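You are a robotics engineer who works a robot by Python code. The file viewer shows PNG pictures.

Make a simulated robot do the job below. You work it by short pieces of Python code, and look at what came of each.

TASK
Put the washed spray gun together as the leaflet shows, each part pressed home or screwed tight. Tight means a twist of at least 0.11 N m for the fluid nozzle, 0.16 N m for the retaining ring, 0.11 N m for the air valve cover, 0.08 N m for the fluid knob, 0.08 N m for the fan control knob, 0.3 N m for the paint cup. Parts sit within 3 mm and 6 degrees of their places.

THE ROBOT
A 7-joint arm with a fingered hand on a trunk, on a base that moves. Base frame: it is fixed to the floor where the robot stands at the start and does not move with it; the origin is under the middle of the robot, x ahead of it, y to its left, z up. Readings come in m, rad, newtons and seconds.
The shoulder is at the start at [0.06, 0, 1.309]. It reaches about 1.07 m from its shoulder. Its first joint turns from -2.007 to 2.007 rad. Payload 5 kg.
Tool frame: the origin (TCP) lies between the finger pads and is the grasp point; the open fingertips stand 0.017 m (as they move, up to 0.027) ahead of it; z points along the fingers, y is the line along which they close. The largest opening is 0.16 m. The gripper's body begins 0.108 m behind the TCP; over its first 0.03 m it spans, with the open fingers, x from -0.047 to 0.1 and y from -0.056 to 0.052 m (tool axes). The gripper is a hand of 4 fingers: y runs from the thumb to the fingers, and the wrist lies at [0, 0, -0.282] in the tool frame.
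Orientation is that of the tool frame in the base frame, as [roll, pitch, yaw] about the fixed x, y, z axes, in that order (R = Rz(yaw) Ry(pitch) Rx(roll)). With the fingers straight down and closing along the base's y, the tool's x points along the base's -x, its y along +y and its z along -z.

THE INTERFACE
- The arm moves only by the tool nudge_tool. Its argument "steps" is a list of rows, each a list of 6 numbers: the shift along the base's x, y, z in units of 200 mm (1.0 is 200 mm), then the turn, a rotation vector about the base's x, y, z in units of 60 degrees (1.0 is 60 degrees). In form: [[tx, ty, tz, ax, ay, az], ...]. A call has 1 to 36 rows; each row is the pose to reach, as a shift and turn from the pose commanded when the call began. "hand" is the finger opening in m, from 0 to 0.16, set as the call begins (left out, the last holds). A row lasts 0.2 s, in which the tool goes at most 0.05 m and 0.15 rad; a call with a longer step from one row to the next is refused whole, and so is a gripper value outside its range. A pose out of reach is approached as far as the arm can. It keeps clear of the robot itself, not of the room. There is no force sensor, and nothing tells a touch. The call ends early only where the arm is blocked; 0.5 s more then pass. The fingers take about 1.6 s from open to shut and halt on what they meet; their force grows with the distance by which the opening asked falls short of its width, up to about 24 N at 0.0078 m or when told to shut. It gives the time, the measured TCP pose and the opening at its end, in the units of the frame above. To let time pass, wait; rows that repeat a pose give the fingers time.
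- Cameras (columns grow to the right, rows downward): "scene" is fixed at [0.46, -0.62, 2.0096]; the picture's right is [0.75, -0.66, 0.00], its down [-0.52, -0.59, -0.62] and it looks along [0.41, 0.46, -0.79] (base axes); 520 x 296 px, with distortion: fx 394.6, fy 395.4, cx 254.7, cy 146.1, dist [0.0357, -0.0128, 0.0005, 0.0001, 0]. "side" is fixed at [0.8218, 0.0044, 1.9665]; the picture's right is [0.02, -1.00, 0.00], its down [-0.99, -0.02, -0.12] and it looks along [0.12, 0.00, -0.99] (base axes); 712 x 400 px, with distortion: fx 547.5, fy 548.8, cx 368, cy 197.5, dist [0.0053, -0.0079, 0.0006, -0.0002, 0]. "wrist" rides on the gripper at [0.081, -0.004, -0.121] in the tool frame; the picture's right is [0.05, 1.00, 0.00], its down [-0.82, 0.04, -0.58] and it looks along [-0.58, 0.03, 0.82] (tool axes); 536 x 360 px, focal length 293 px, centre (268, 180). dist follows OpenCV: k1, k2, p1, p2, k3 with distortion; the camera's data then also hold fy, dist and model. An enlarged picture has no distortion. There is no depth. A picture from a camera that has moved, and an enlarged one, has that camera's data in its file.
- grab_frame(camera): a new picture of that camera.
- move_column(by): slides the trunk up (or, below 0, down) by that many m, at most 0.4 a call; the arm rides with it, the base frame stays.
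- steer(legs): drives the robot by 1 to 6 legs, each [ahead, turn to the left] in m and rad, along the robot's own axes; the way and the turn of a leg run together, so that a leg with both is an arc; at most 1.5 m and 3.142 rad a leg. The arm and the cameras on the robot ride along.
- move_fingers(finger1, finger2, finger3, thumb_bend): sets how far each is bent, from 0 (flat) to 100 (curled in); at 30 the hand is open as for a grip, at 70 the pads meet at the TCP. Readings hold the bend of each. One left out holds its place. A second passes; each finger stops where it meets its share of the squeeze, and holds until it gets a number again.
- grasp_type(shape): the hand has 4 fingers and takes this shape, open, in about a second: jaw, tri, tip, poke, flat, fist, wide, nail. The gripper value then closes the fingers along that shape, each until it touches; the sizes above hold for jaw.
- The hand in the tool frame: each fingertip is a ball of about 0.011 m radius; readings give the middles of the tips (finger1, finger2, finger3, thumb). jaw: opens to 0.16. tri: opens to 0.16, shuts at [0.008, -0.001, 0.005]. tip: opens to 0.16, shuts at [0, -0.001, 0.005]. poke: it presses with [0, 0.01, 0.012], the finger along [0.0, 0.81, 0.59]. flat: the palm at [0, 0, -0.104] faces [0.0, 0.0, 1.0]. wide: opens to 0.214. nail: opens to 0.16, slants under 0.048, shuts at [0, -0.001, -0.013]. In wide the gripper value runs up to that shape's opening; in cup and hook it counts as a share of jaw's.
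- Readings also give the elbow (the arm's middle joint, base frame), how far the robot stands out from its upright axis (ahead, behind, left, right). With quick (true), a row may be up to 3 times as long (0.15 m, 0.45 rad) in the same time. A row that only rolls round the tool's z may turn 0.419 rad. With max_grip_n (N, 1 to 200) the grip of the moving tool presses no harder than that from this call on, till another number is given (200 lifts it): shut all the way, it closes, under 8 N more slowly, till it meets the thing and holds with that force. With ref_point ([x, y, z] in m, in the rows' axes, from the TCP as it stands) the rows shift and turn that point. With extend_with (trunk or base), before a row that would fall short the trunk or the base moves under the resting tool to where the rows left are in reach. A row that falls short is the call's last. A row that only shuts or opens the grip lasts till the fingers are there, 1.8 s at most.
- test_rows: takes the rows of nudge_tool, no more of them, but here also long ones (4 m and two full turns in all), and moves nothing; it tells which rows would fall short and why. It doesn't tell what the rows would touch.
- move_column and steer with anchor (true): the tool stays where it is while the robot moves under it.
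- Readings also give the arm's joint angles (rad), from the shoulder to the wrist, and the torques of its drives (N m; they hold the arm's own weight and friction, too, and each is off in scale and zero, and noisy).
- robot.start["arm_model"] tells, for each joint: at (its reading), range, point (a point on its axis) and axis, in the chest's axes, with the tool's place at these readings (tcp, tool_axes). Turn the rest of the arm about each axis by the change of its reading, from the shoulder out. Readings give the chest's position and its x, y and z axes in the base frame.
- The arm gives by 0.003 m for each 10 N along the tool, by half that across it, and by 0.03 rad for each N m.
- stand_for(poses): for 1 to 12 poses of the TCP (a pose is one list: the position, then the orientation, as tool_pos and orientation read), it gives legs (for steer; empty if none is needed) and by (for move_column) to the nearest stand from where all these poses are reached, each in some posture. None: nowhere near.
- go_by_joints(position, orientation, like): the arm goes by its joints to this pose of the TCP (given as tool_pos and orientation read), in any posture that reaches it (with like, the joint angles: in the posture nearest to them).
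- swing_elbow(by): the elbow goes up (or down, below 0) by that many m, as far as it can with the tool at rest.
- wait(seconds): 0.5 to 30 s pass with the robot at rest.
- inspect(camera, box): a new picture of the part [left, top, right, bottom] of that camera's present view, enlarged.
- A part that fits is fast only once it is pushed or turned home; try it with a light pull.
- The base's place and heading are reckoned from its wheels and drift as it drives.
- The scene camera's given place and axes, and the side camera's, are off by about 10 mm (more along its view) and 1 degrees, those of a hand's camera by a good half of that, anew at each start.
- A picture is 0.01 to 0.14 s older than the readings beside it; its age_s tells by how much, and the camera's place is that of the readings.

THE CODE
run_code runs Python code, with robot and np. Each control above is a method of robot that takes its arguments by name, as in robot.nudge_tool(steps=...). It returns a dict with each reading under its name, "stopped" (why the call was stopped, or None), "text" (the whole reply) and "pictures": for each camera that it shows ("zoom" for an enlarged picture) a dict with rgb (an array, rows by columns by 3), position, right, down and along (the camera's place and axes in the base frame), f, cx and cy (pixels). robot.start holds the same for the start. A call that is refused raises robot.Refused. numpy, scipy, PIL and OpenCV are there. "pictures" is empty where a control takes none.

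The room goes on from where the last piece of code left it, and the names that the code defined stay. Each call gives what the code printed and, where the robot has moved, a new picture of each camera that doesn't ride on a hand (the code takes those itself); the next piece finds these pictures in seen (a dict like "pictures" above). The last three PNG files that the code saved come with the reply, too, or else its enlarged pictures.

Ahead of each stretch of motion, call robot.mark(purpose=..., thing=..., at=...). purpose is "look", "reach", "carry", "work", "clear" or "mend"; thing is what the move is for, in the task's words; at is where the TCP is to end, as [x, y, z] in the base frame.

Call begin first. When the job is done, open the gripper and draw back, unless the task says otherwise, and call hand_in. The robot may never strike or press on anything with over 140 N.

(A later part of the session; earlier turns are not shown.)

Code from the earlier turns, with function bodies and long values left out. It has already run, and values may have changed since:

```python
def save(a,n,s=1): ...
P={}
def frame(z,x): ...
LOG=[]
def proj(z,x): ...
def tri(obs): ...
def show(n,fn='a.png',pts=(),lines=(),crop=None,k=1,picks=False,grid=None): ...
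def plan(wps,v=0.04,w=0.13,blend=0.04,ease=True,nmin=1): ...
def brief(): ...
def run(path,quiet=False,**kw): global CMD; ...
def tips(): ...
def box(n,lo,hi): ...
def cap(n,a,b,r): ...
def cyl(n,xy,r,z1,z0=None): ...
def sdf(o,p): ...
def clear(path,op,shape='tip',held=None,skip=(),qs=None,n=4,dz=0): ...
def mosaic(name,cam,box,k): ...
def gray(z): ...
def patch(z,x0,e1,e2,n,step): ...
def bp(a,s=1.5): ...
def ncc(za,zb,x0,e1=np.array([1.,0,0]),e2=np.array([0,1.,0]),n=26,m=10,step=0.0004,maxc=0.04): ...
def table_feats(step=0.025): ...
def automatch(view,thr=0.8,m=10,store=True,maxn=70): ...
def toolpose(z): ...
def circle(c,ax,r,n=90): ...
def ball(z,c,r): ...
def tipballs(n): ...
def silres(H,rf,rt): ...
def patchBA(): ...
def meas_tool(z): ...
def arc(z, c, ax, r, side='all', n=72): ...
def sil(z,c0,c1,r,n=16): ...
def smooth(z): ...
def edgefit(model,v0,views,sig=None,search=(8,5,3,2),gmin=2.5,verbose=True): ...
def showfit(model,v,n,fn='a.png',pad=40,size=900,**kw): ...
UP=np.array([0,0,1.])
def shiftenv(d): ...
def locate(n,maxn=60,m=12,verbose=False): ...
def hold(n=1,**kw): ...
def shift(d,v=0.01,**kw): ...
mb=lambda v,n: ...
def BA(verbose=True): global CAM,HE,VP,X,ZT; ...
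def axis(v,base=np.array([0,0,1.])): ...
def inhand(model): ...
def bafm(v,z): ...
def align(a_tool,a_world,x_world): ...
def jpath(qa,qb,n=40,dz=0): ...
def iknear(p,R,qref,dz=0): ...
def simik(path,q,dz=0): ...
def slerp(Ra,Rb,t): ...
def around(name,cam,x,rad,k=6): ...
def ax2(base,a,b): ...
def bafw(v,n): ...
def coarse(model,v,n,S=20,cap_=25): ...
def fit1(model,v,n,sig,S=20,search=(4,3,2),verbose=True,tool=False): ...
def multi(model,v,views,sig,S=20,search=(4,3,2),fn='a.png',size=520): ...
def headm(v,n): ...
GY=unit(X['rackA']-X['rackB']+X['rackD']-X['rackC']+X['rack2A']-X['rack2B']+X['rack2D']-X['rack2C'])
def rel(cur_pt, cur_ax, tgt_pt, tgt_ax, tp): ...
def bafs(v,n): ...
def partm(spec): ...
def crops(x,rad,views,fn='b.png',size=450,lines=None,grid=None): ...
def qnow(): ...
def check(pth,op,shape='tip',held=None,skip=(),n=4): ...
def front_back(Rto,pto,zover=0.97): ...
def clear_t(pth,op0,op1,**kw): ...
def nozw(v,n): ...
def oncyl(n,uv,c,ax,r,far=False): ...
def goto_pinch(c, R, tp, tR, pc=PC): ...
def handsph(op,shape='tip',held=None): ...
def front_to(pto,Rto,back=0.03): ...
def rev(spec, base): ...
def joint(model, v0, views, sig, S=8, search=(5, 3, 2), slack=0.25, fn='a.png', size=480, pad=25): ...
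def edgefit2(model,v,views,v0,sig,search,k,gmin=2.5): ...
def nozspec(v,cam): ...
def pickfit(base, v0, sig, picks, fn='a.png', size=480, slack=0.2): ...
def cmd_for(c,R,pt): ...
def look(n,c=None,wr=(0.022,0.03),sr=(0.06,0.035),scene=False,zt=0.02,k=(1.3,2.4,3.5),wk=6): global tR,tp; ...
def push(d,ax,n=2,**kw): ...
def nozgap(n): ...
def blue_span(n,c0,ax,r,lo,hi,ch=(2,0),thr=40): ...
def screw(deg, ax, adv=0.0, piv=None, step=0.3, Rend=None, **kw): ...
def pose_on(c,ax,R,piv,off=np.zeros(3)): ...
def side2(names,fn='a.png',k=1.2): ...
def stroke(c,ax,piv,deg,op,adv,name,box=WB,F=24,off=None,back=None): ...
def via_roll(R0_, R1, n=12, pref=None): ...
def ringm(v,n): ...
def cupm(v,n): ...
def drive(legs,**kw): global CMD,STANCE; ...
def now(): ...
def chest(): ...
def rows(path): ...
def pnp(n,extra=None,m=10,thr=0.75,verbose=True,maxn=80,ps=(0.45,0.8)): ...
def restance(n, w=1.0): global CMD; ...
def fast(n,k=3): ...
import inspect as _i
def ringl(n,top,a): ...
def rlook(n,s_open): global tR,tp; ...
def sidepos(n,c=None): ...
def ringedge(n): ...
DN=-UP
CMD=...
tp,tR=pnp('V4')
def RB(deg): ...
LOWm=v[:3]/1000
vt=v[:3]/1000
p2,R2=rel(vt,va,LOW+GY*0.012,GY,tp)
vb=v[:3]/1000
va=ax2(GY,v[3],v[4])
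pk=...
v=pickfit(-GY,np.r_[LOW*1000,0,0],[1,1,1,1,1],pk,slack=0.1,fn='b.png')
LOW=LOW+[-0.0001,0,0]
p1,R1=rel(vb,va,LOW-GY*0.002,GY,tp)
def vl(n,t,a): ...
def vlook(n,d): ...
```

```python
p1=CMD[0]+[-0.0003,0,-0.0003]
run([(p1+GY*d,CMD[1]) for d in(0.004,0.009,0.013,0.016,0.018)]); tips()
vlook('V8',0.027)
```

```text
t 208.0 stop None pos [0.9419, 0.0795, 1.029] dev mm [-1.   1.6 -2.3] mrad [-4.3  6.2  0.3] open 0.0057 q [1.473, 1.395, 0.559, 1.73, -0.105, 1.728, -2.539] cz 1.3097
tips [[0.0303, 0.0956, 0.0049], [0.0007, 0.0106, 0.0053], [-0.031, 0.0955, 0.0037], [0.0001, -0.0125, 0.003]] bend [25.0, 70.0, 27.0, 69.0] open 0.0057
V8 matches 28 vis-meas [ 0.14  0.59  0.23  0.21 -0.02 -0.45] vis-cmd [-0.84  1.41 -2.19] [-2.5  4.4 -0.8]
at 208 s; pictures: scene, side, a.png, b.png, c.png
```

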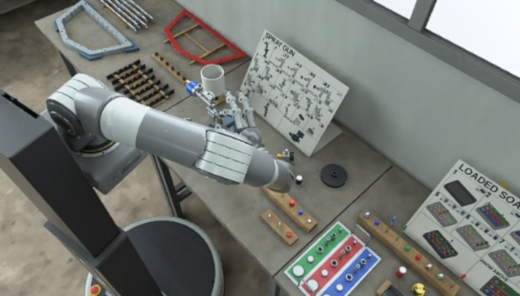

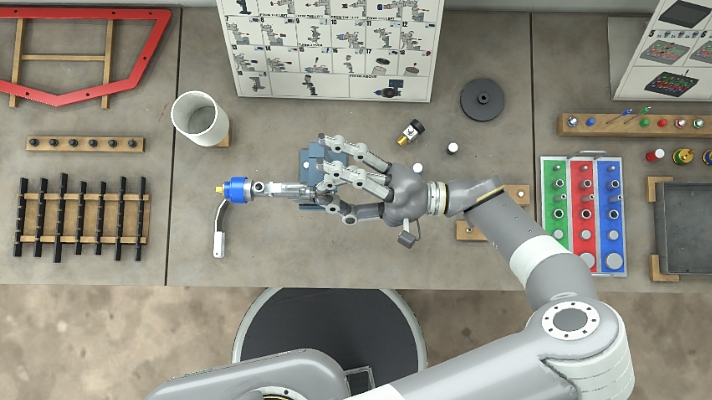

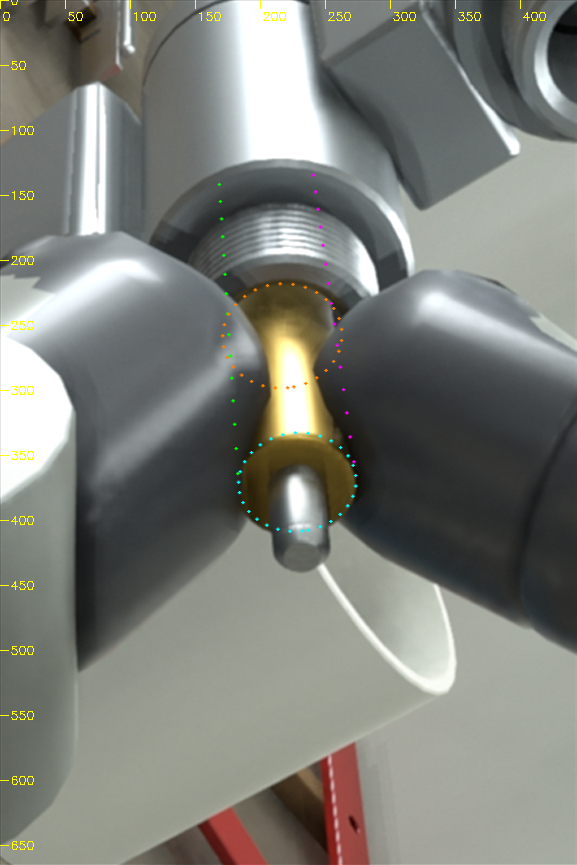

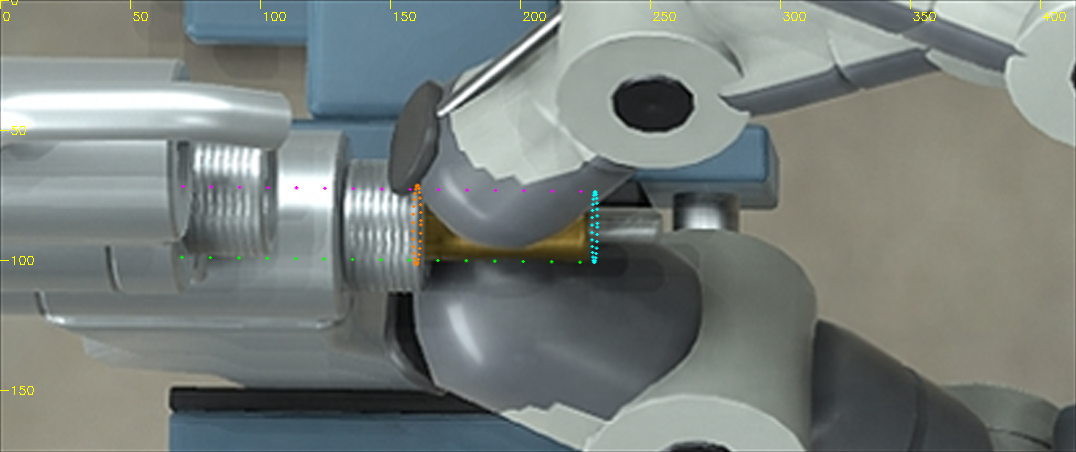

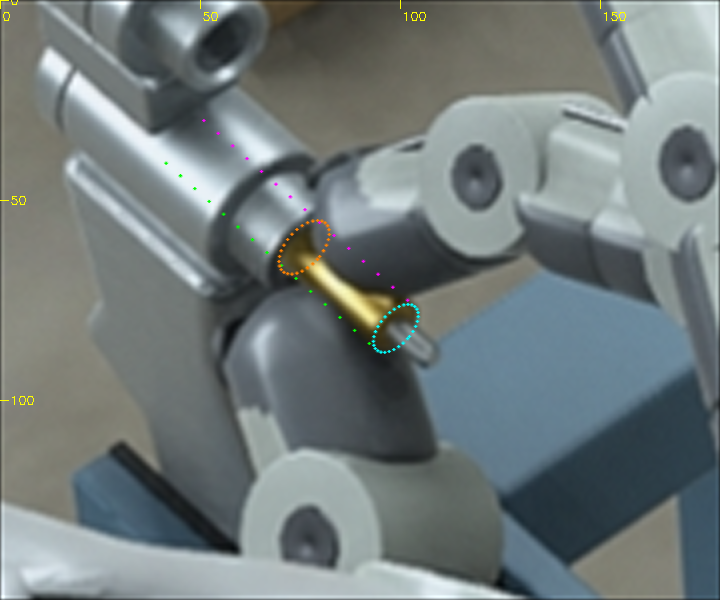

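```python
robot.mark(purpose='work',thing='air valve',at=[0.942,0.078,1.03])
p1=CMD[0].copy(); R1=CMD[1]
run([(p1,R1),(p1-GY*0.003,R1),(p1-GY*0.010,R1),(p1-GY*0.0135,R1)],hand=0.016,quiet=True)
hold(1,hand=0.0,max_grip_n=12); tips()
vlook('V9',0.0275)
```

```text
t 211.2 stop None pos [0.9428, 0.0665, 1.0297] dev mm [-0.2  2.1 -1.6] mrad [-4.3  6.2  0.3] open 0.0013 q [1.484, 1.398, 0.559, 1.702, -0.133, 1.766, -2.543] cz 1.3097
tips [[0.0301, 0.1168, -0.0087], [0.0006, 0.0102, 0.0065], [-0.03, 0.1188, -0.0098], [-0.0002, -0.0128, 0.004]] bend [8.0, 70.0, 6.0, 70.0] open 0.0013
V9 matches 33 vis-meas [-0.31  0.6  -0.6   0.99  0.04 -0.79] vis-cmd [-0.53  1.86 -2.18] [-2.6  5.1 -0.8]
at 211 s; pictures: scene, side, a.png, b.png, c.png
```

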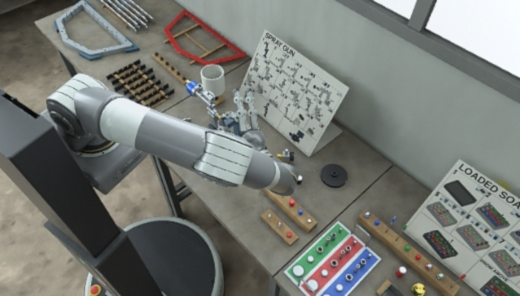

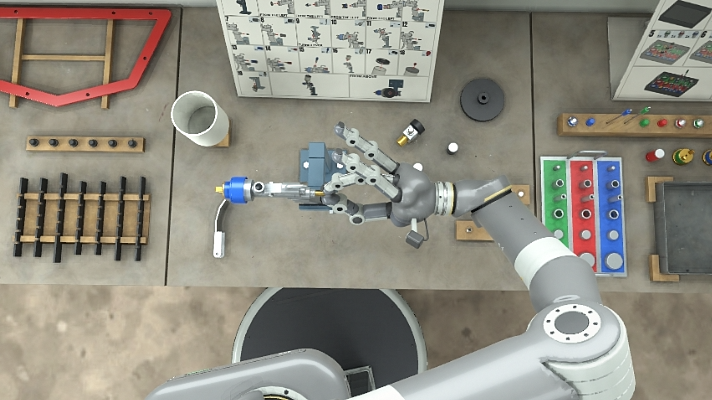

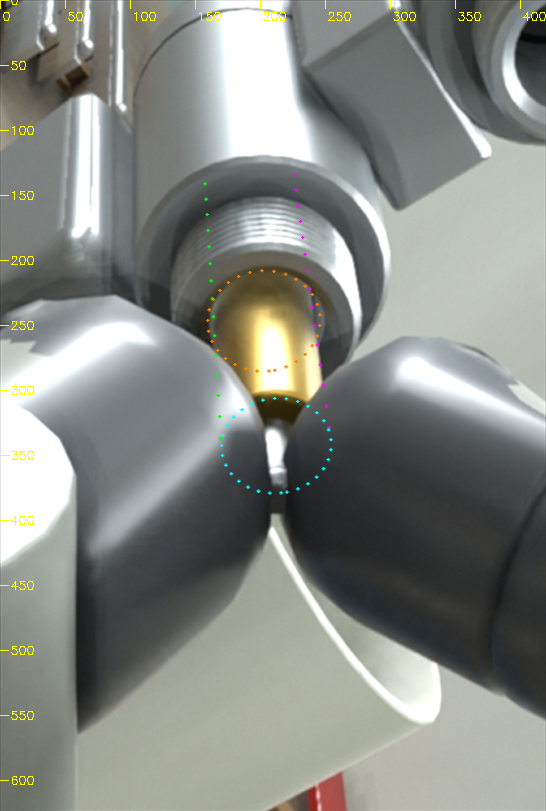

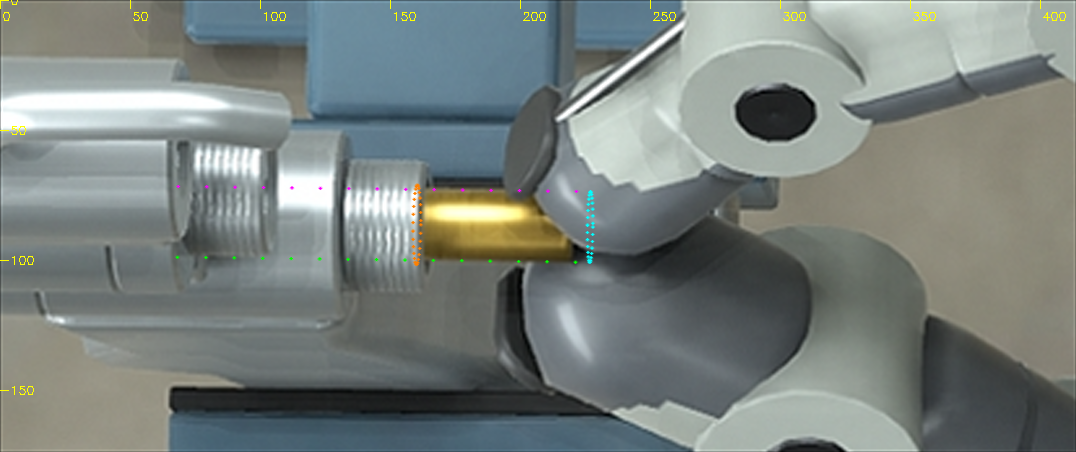

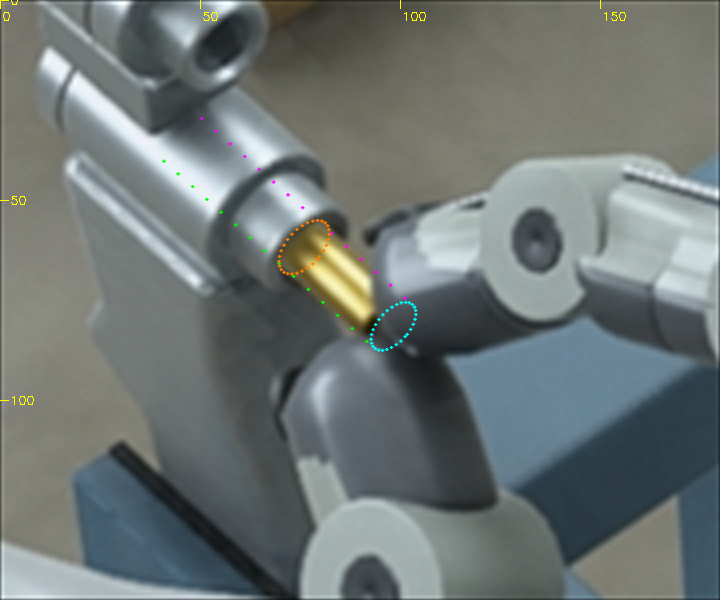

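```python
p1=CMD[0]+[-0.0002,0,-0.0001]
run([(p1+GY*d,CMD[1]) for d in(0.003,0.007,0.010,0.012)]); tips()
vlook('V10',0.0414); around('V10f','scene',[0.941,0.135,1.03],(0.05,0.04)); show('V10f','c.png',k=4)
```

```text
t 212.5 stop None pos [0.9418, 0.0775, 1.0293] dev mm [-0.9  1.1 -1.9] mrad [-2.7  6.3 -0.9] open 0.0 q [1.477, 1.396, 0.56, 1.726, -0.108, 1.731, -2.538] cz 1.3097
tips [[0.03, 0.0961, 0.004], [-0.0004, 0.0093, 0.0058], [-0.0297, 0.1011, 0.0024], [0.0001, -0.012, 0.0038]] bend [26.0, 70.0, 22.0, 70.0] open 0.0
V10 matches 28 vis-meas [-0.02  0.25 -0.12  0.03 -0.08  0.35] vis-cmd [-0.3   1.26 -2.21] [-1.5  5.1 -1.6]
at 213 s; pictures: scene, side, a.png, b.png, c.png
```

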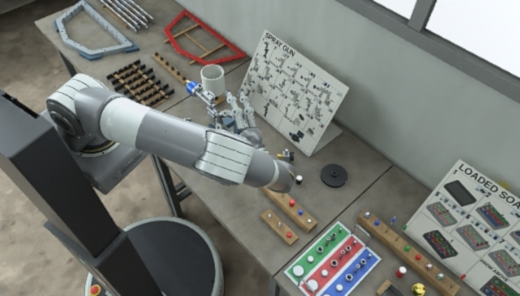

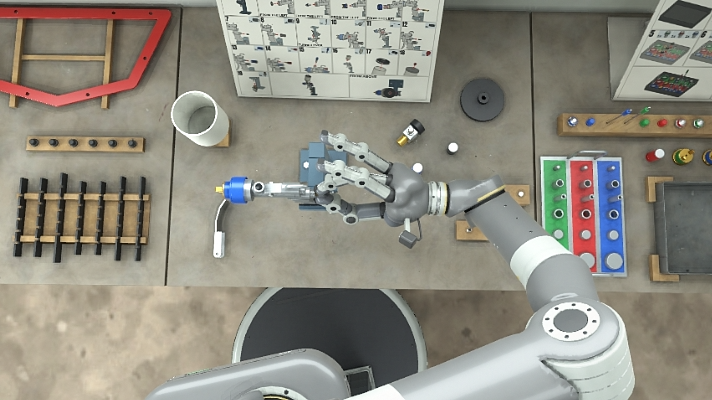

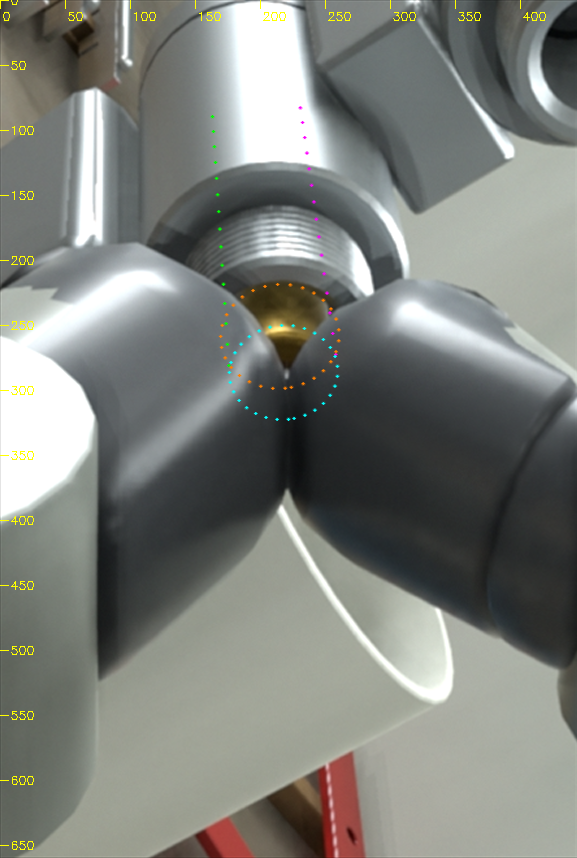

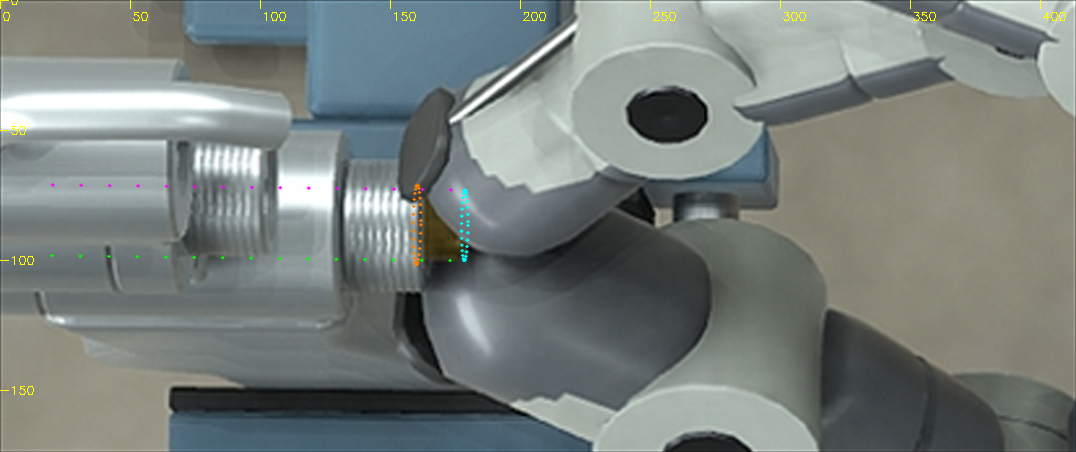

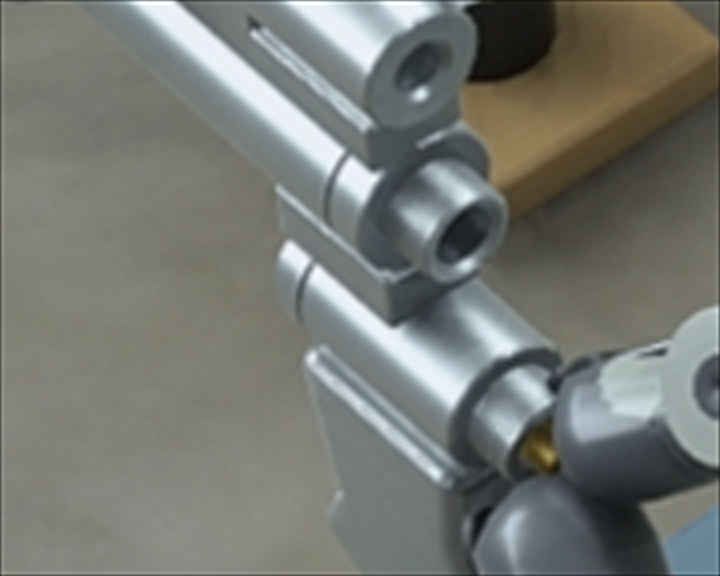

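```python
push(3.5,GY,2); tips()
vlook('V11',0.0425); mosaic('V11w','wrist',[180,40,360,220],6); show('V11w','c.png',k=0.8)
```

```text
t 213.2 stop None pos [0.9431, 0.0782, 1.0294] dev mm [ 0.4 -1.7 -1.8] mrad [-4.3  6.2 -0.7] open 0.0 q [1.477, 1.396, 0.56, 1.73, -0.105, 1.726, -2.536] cz 1.3103
tips [[0.0295, 0.0954, 0.004], [-0.0004, 0.0093, 0.0058], [-0.03, 0.0947, 0.0041], [0.0001, -0.012, 0.0038]] bend [27.0, 70.0, 27.0, 70.0] open 0.0
V11 matches 28 vis-meas [-0.77  0.68  0.18  0.78  0.4  -1.  ] vis-cmd [-0.63 -1.77 -1.8 ] [-2.4  4.7 -2.6]
at 213 s; pictures: scene, side, a.png, b.png, c.png
```

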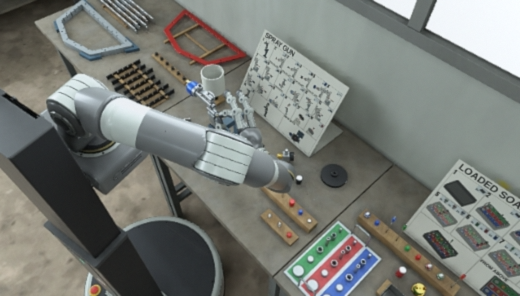

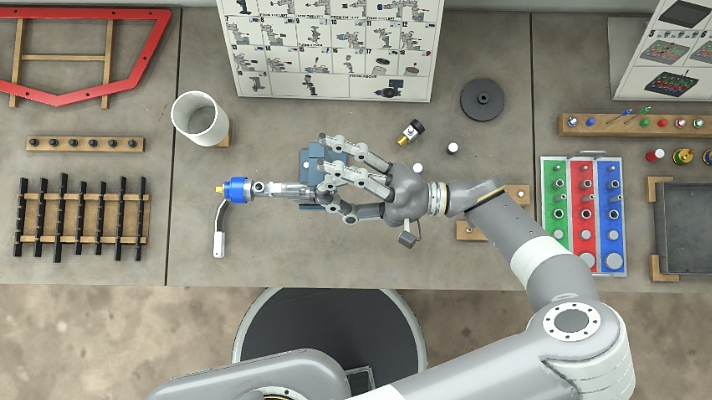

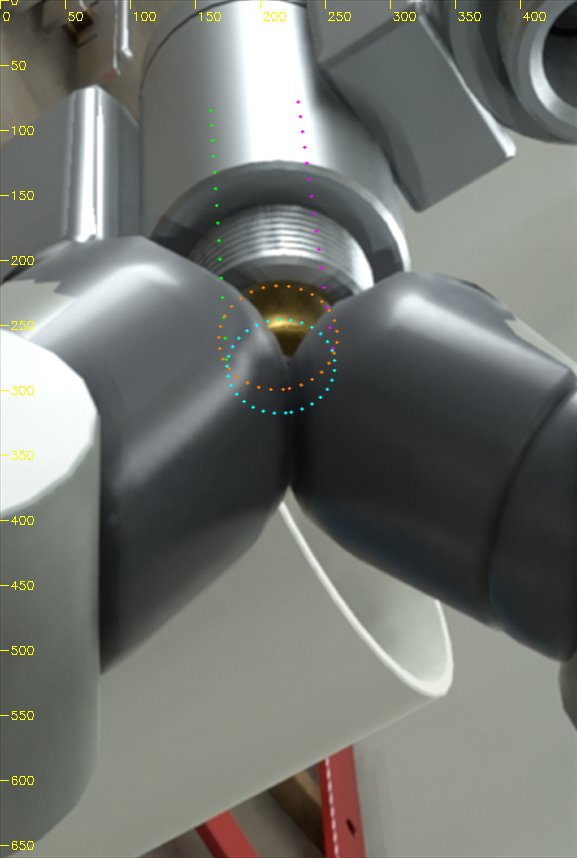

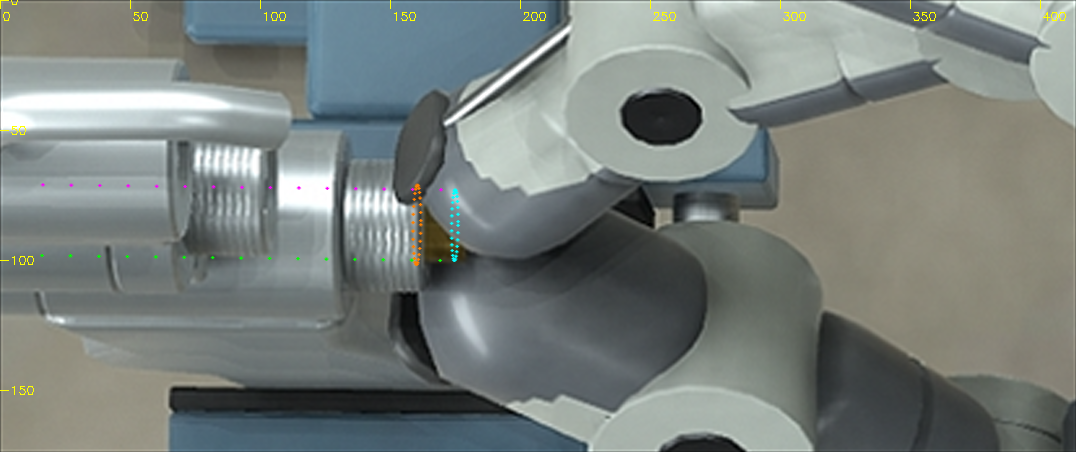

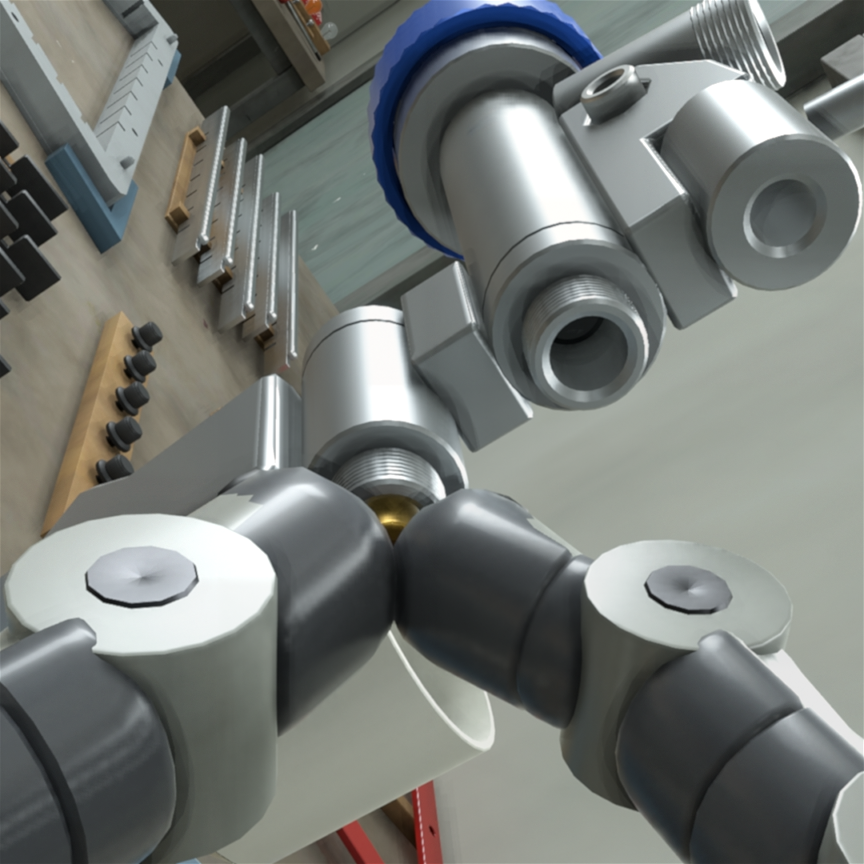

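```python
p1=CMD[0].copy()
run([(p1-GY*d,CMD[1]) for d in(0.001,0.002,0.003,0.005,0.007,0.009)],max_grip_n=2); tips()
vlook('V12',0.0417)
```

```text
t 214.9 stop None pos [0.942, 0.0725, 1.0293] dev mm [-0.8  1.6 -1.9] mrad [-1.8  3.3 -1.5] open 0.0 q [1.482, 1.396, 0.56, 1.719, -0.12, 1.745, -2.539] cz 1.309
tips [[0.0303, 0.1134, -0.0059], [-0.0001, 0.0107, 0.0071], [-0.0295, 0.1133, -0.006], [0.0001, -0.012, 0.0038]] bend [12.0, 70.0, 12.0, 70.0] open 0.0
V12 matches 33 vis-meas [-0.38  0.76  0.12  0.23  0.63  0.75] vis-cmd [-1.42  2.03 -1.91] [-2.   4.4 -1.4]
at 215 s; pictures: scene, side, a.png, b.png, c.png
```

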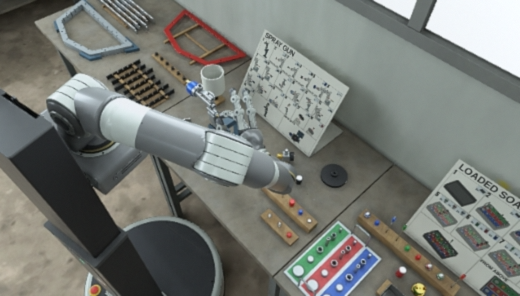

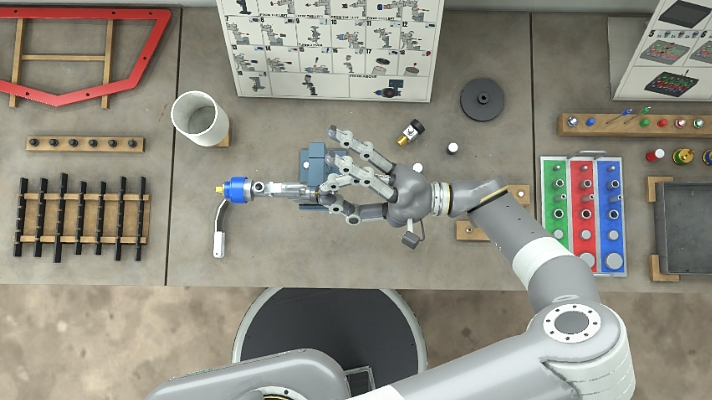

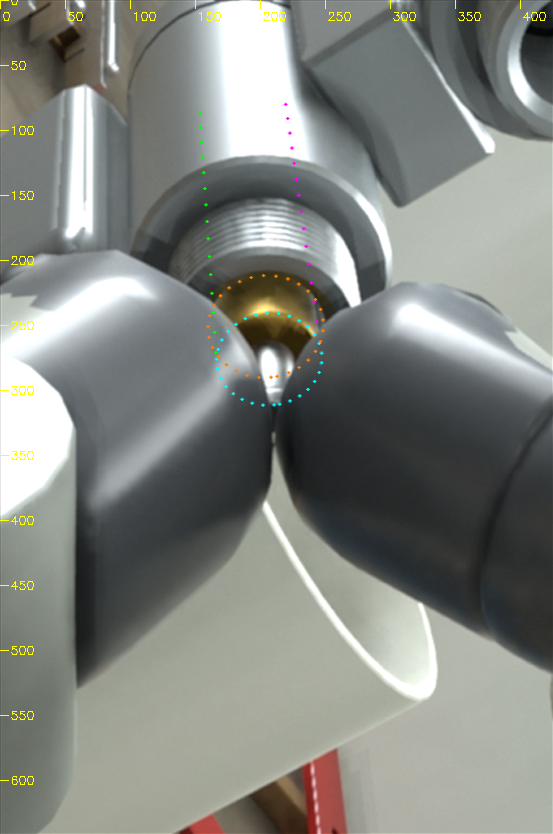

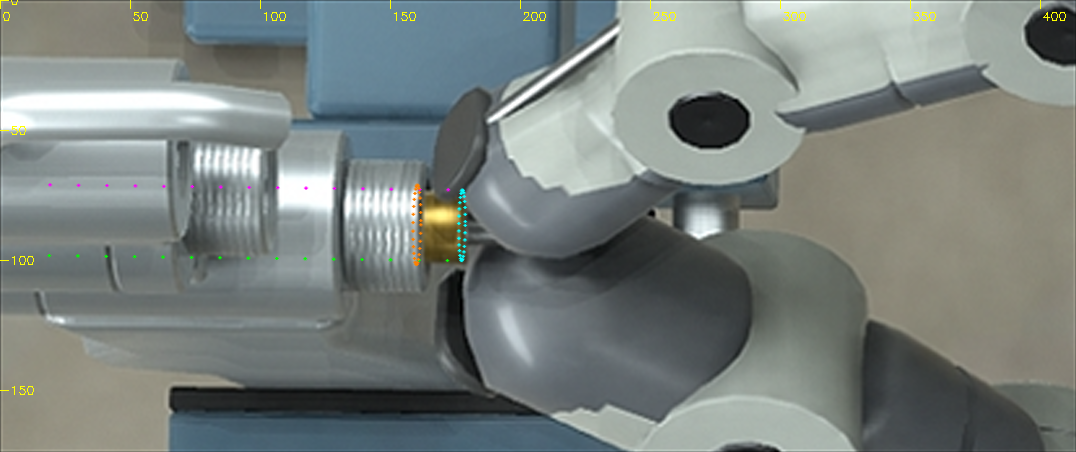

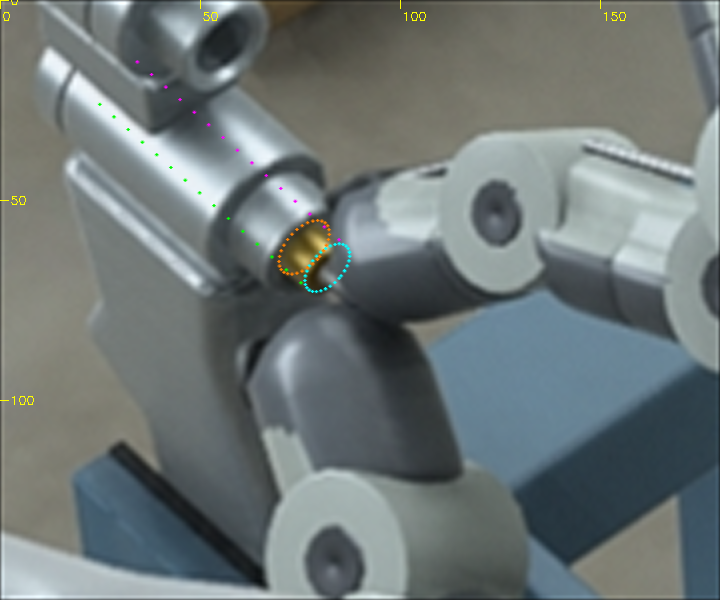

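```python
xs1=np.array([0.8984,-0.210,0.827]); xs2=np.array([0.8986,-0.255,0.8355])
def cr(n,x,h,k):
    u=proj(n,np.array(x))/P[n]['s']*P[n]['s']; c=(int(u[0]-h),int(u[1]-h),int(u[0]+h),int(u[1]+h)); print(n,c); return show(n,None,crop=c,k=k,grid=20)
def hs(ims,fn='a.png'):
    H=max(i.shape[0] for i in ims); save(np.hstack([np.pad(i,((0,H-i.shape[0]),(0,4),(0,0))) for i in ims]),fn)
hs([cr('vk',xs1-[0,0,0.006],25,8),cr('vs',xs1-[0,0,0.006],25,8),cr('V4',xs1-[0,0,0.006],50,4),cr('V1',xs1-[0,0,0.006],50,4)])
hs([cr('vk',xs2-[0,0,0.01],25,8),cr('vs',xs2-[0,0,0.01],25,8),cr('V4',xs2-[0,0,0.01],50,4),cr('V2',xs2-[0,0,0.01],50,4)],'b.png')
```

```text
vk (170, 265, 220, 315)
vs (447, 490, 497, 540)
V4 (522, 446, 622, 546)
V1 (519, 474, 619, 574)
vk (228, 317, 278, 367)
vs (579, 491, 629, 541)
V4 (555, 565, 655, 665)
V2 (527, 662, 627, 762)
at 215 s; pictures: a.png, b.png
```

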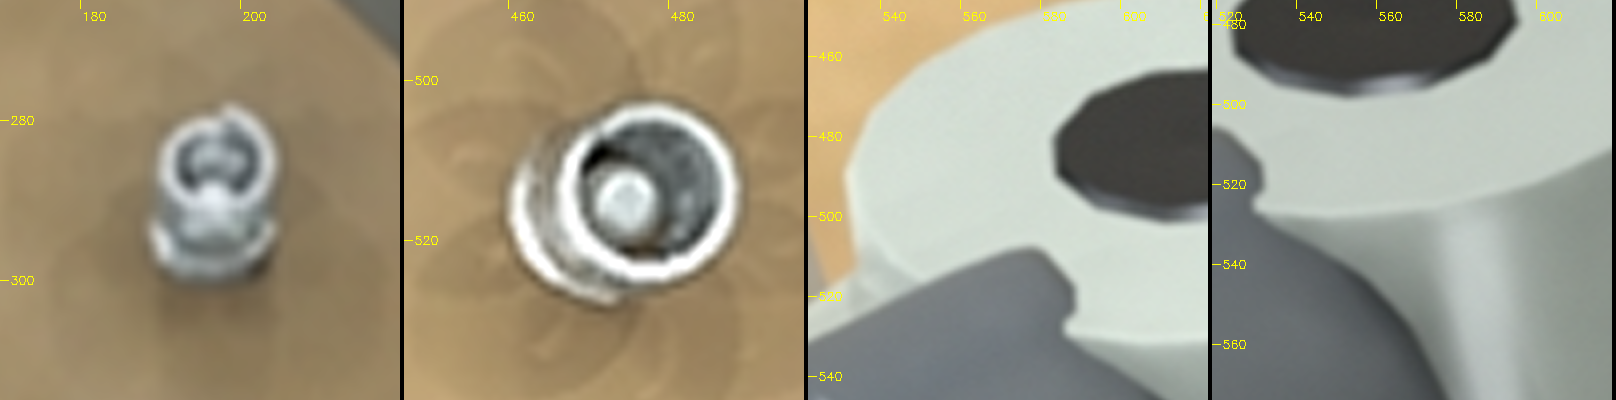

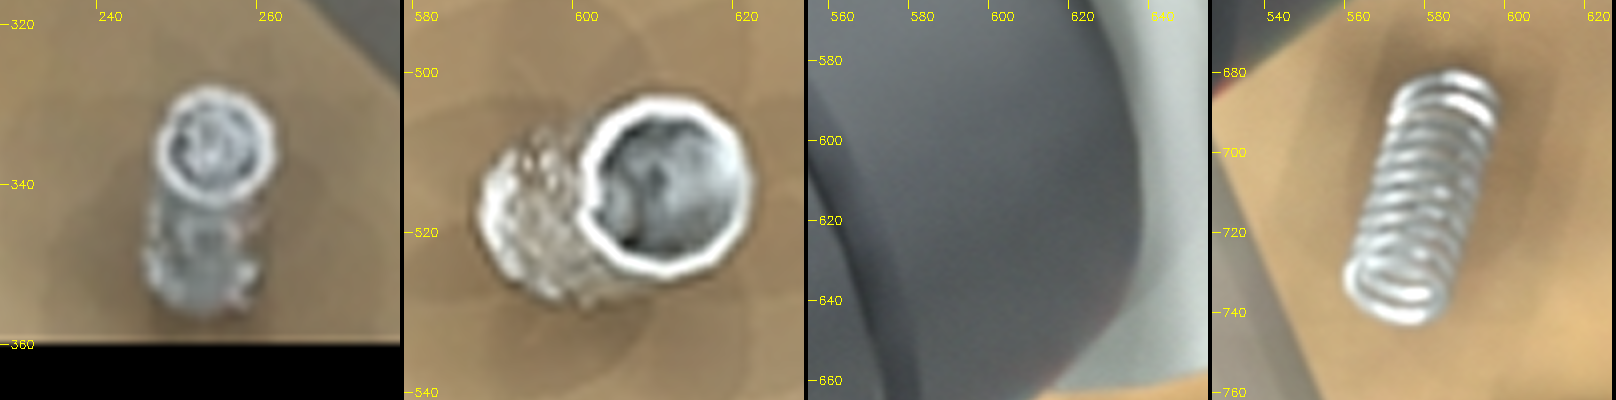

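```python
hs([show(n,None,k=2.2,grid=20) for n in('A3s',)]); hs([show(n,None,k=1.0) for n in('A2z','A3z')],'b.png')
for l in LOG:
    if 'fingertips' in l and l['fingertips'][1][2]<-0.005: print(l['clock'],l['opening'],l['fingertips'][1],l['fingertips'][3],l['fingertips'][0],l['tool_pos'])
print(P['A3s']['tp'],P['A3s']['tR'].round(2))
```

```text
16.8 0.0703 [0.0003, 0.0349, -0.0085] [0.0, -0.0559, 0.0055] [0.0299, 0.125, -0.0152] [0.9471, -0.0102, 0.8386]
17.9 0.0442 [-0.0005, 0.0295, -0.0133] [0.0006, -0.0356, -0.0106] [0.0301, 0.1217, -0.0134] [0.9471, -0.0103, 0.8386]
19.5 0.0414 [0.0003, 0.032, -0.012] [-0.0003, -0.0344, -0.014] [0.0298, 0.1241, -0.0151] [0.948, -0.0053, 0.8024]
20.0 0.0414 [0.0003, 0.032, -0.012] [-0.0003, -0.0344, -0.014] [0.0298, 0.1241, -0.0151] [0.9504, -0.0039, 0.8007]
20.5 0.0415 [0.0003, 0.032, -0.012] [-0.0003, -0.0344, -0.014] [0.0298, 0.1241, -0.0151] [0.9514, -0.0036, 0.798]
20.7 0.0414 [0.0003, 0.032, -0.012] [-0.0003, -0.0344, -0.014] [0.0298, 0.1241, -0.0151] [0.9513, -0.0035, 0.7978]
22.0 0.0282 [0.0003, 0.0221, -0.0116] [0.0006, -0.0284, -0.0145] [0.0298, 0.1207, -0.0105] [0.9511, -0.0073, 0.7989]
23.0 0.0254 [0.0003, 0.0221, -0.0116] [0.0006, -0.027, -0.0134] [0.0302, 0.1033, -0.0001] [0.9514, -0.0062, 0.8098]
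24.3 0.0253 [0.0001, 0.0235, -0.0116] [0.0006, -0.027, -0.0134] [0.0303, 0.1007, 0.0008] [0.9532, -0.0086, 0.8286]
29.5 0.0245 [-0.0006, 0.0208, -0.0131] [-0.0007, -0.0257, -0.0135] [0.0293, 0.1001, 0.0023] [0.9407, 0.2556, 1.0614]
30.8 0.0245 [-0.0006, 0.0208, -0.0131] [-0.0007, -0.0257, -0.0135] [0.0293, 0.1001, 0.0023] [0.9392, 0.2229, 1.0595]
32.2 0.0231 [0.0001, 0.0209, -0.0114] [-0.0007, -0.0257, -0.0135] [0.0293, 0.1001, 0.0023] [0.9406, 0.2148, 1.0594]
33.7 0.0341 [-0.0006, 0.0274, -0.0119] [-0.0007, -0.0304, -0.014] [0.0305, 0.1228, -0.0135] [0.9382, 0.2233, 1.0606]
36.9 0.005 [0.0001, 0.0119, -0.0121] [-0.0004, -0.0152, -0.0142] [0.0303, 0.1254, -0.0147] [0.9385, 0.2171, 1.0618]
37.6 0.0055 [0.0002, 0.0121, -0.0123] [-0.0004, -0.0152, -0.0142] [0.0303, 0.1254, -0.0147] [0.9381, 0.2167, 1.0617]
38.8 0.0035 [0.0006, 0.0122, -0.0123] [0.0008, -0.0154, -0.0133] [0.0303, 0.1254, -0.0147] [0.9383, 0.2639, 1.0607]
[0.9406 0.2148 1.0594] [[-0.19 -0.98  0.04]
 [-0.05 -0.03 -1.  ]
 [ 0.98 -0.19 -0.04]]
at 215 s; pictures: a.png, b.png
```

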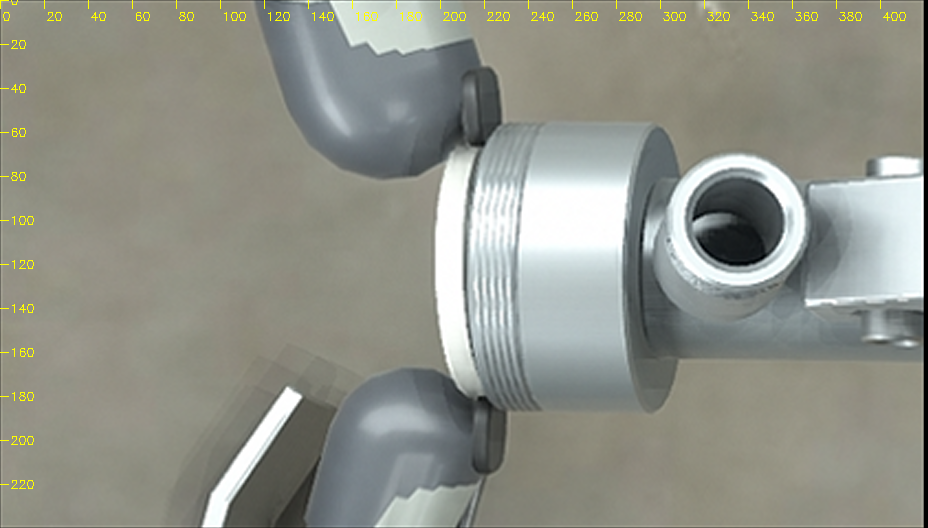

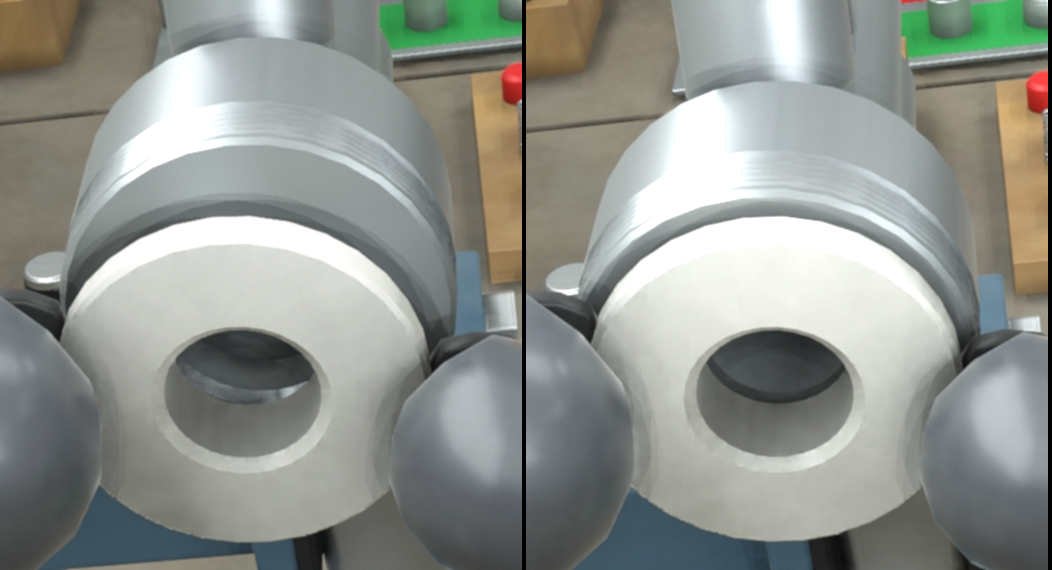

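```python
cap('valve_in',LOW,LOW-GY*0.010,0.004)
RS1=frame(DN,[-1,-0.05,0]); f2,roll=via_roll(CMD[1],RS1); print(roll); p0=CMD[0].copy()
wps=[(p0-GY*0.035,f2(0.0,0.0)),(np.array([0.93,-0.06,1.03]),f2(0.35,0.2)),(np.array([0.90,-0.17,0.96]),f2(0.95,0.9)),(xs1+[0,0,0.06],RS1),(xs1+[0,0,0.028],RS1)]
pth=plan(wps,v=0.04,w=0.13,blend=0.03); assert check(pth,0.018,'tip',skip=('valve_in','lowb'),n=6)
print(clear([(xs1+[0,0,0.005],RS1)],0.018,'tip',held=[[0,0,0,0.001]],n=6))
robot.mark(purpose='reach',thing='short spring (air valve spring)',at=[0.8984,-0.21,0.833])
run(pth,hand=0.018)
look('P1',c=xs1-[0,0,0.006],wr=(0.02,0.025),sr=(0.04,0.03),scene=True,k=(2,2.4,3)); show('P1','b.png',k=0.6)
```

```text
-0.6826389528903464
18 every row is in reach ik 0.0001 minmargin [0.43 1.   2.   0.47 2.32 1.04 0.45] qend [ 1.17  0.93  0.14  1.99 -0.55  0.29 -2.09]
   [('needle', 'arm', 0, 12), ('spr2', 'thumb', 17, 13), ('spr1', 'f2', 17, 16), ('handle', 'thumb', 0, 24), ('rack2', 'thumb', 17, 27), ('handle2', 'thumb', 0, 30)]
[('spr1', 'f2', 0, 4), ('rack2', 'thumb', 0, 4), ('needle', 'backbox', 0, 6), ('spr2', 'thumb', 0, 6), ('table', 'thumb', 0, 15), ('rack', 'spare', 0, 16)]
t 218.9 stop None pos [0.897, -0.2095, 0.8514] dev mm [-1.2  0.6 -3.6] mrad [1.4 3.1 2. ] open 0.0178 q [1.169, 0.935, 0.14, 1.99, -0.539, 0.288, -2.096] cz 1.3094
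P1 matches 24 vis-meas [ 0.11  0.74  0.96  0.12 -0.91 -0.73] vis-cmd [-0.75  1.31 -1.75] [1.7 2.1 1. ]
at 219 s; pictures: scene, side, a.png, c.png, b.png
```

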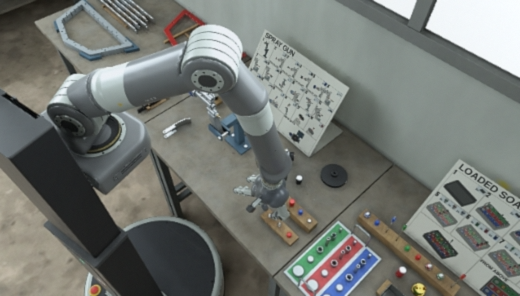

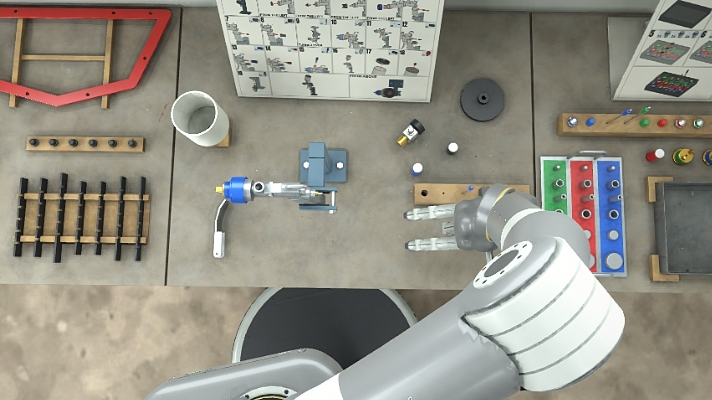

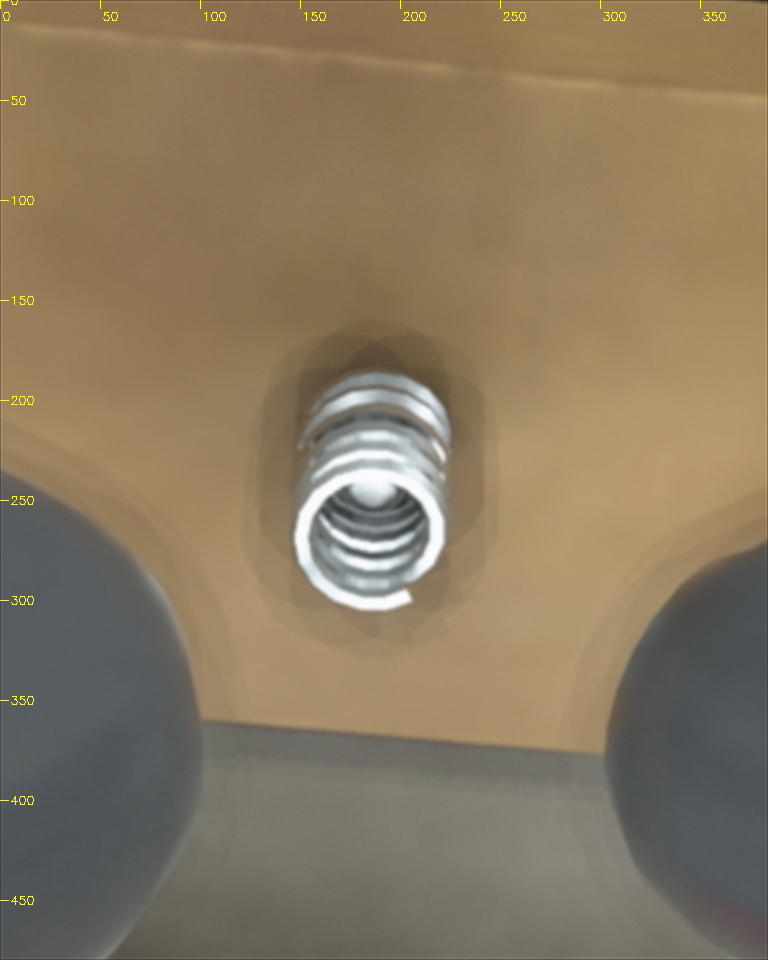

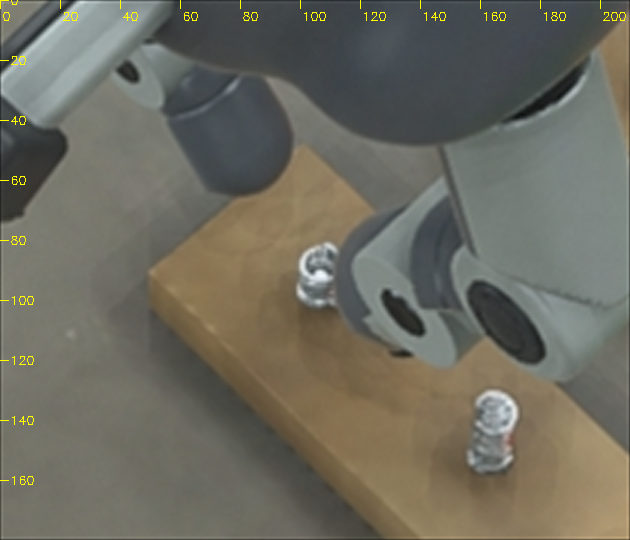

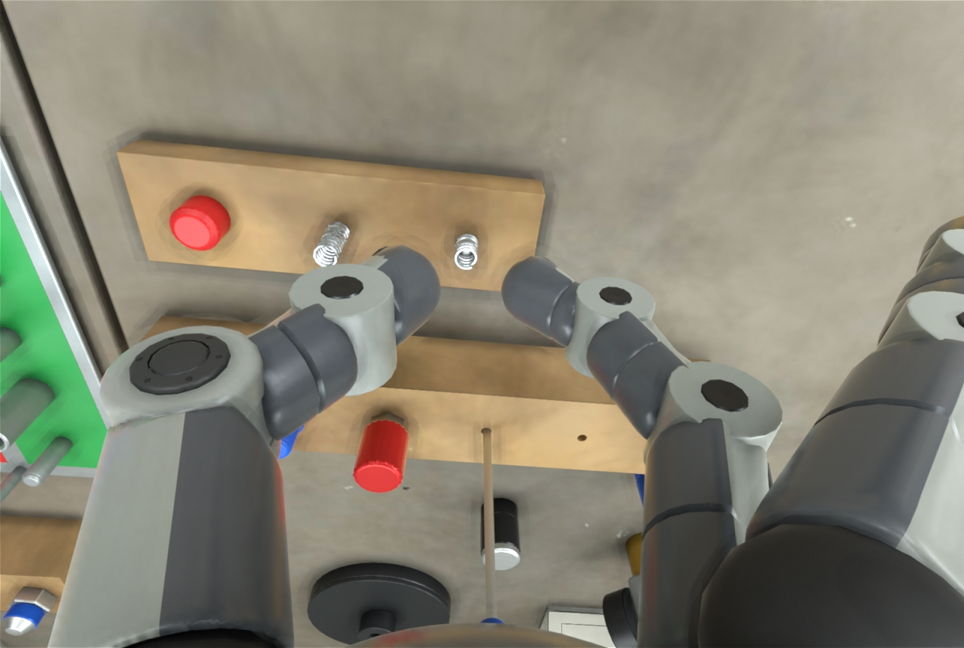

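```python
pk={'P1z':(2,[(lambda v:('a',0.4,v[5]),[(370,466),(293,535),(445,530),(370,611)]),(lambda v:('a',v[6]-0.4,v[5]),[(376,372)])]),
'vs':(1,[(lambda v:('a',0.4,v[5]),[(466.9,513.75),(488.9,513.75),(478,502.9),(478,525.2)]),(lambda v:('a',v[6]-0.4,v[5]),[(460.25,515.6),(471,528.1)])]),
'vk':(1,[(lambda v:('a',0.4,v[5]),[(189.75,285.6),(204.6,285.6),(197,278.7)]),(lambda v:('a',v[6]-0.4,v[5]),[(196.5,300.4)])])}
v=pickfit(UP,np.r_[xs1*1000,0,0,3.9,13],[5,5,5,10,10,1,3],pk,slack=0.5); xs1=v[:3]/1000; print('bottom',v[2]-v[6])
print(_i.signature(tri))
print(tri([('P1',np.array((543,181))/0.6),('vs',np.array((479,687))/1.2),('vk',np.array((280,577))/2)]))
print(tri([('P1',np.array((117,152))/0.6),('vs',np.array((957,693))/1.2)]))
print(tri([('V1',proj('V1',np.array([0.971,-0.194,0.941]))),('vs',np.array((590,311))/1.2),('vk',np.array((566,162))/2)][1:]))
fast('P1b'); save(show('P1b',None,k=1,crop=(600,700,1100,1080),pts=[[0.971,-0.194,0.93]]),'b.png')
```

```text
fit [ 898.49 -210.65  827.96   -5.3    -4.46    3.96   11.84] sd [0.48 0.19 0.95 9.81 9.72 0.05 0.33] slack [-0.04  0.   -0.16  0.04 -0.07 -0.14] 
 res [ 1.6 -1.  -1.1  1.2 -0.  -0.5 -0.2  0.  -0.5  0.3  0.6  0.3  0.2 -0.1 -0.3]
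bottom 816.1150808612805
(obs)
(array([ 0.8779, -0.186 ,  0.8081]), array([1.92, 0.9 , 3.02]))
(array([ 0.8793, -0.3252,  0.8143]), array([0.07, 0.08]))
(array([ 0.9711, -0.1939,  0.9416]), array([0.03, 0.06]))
at 219 s; pictures: a.png, z.png, b.png
```

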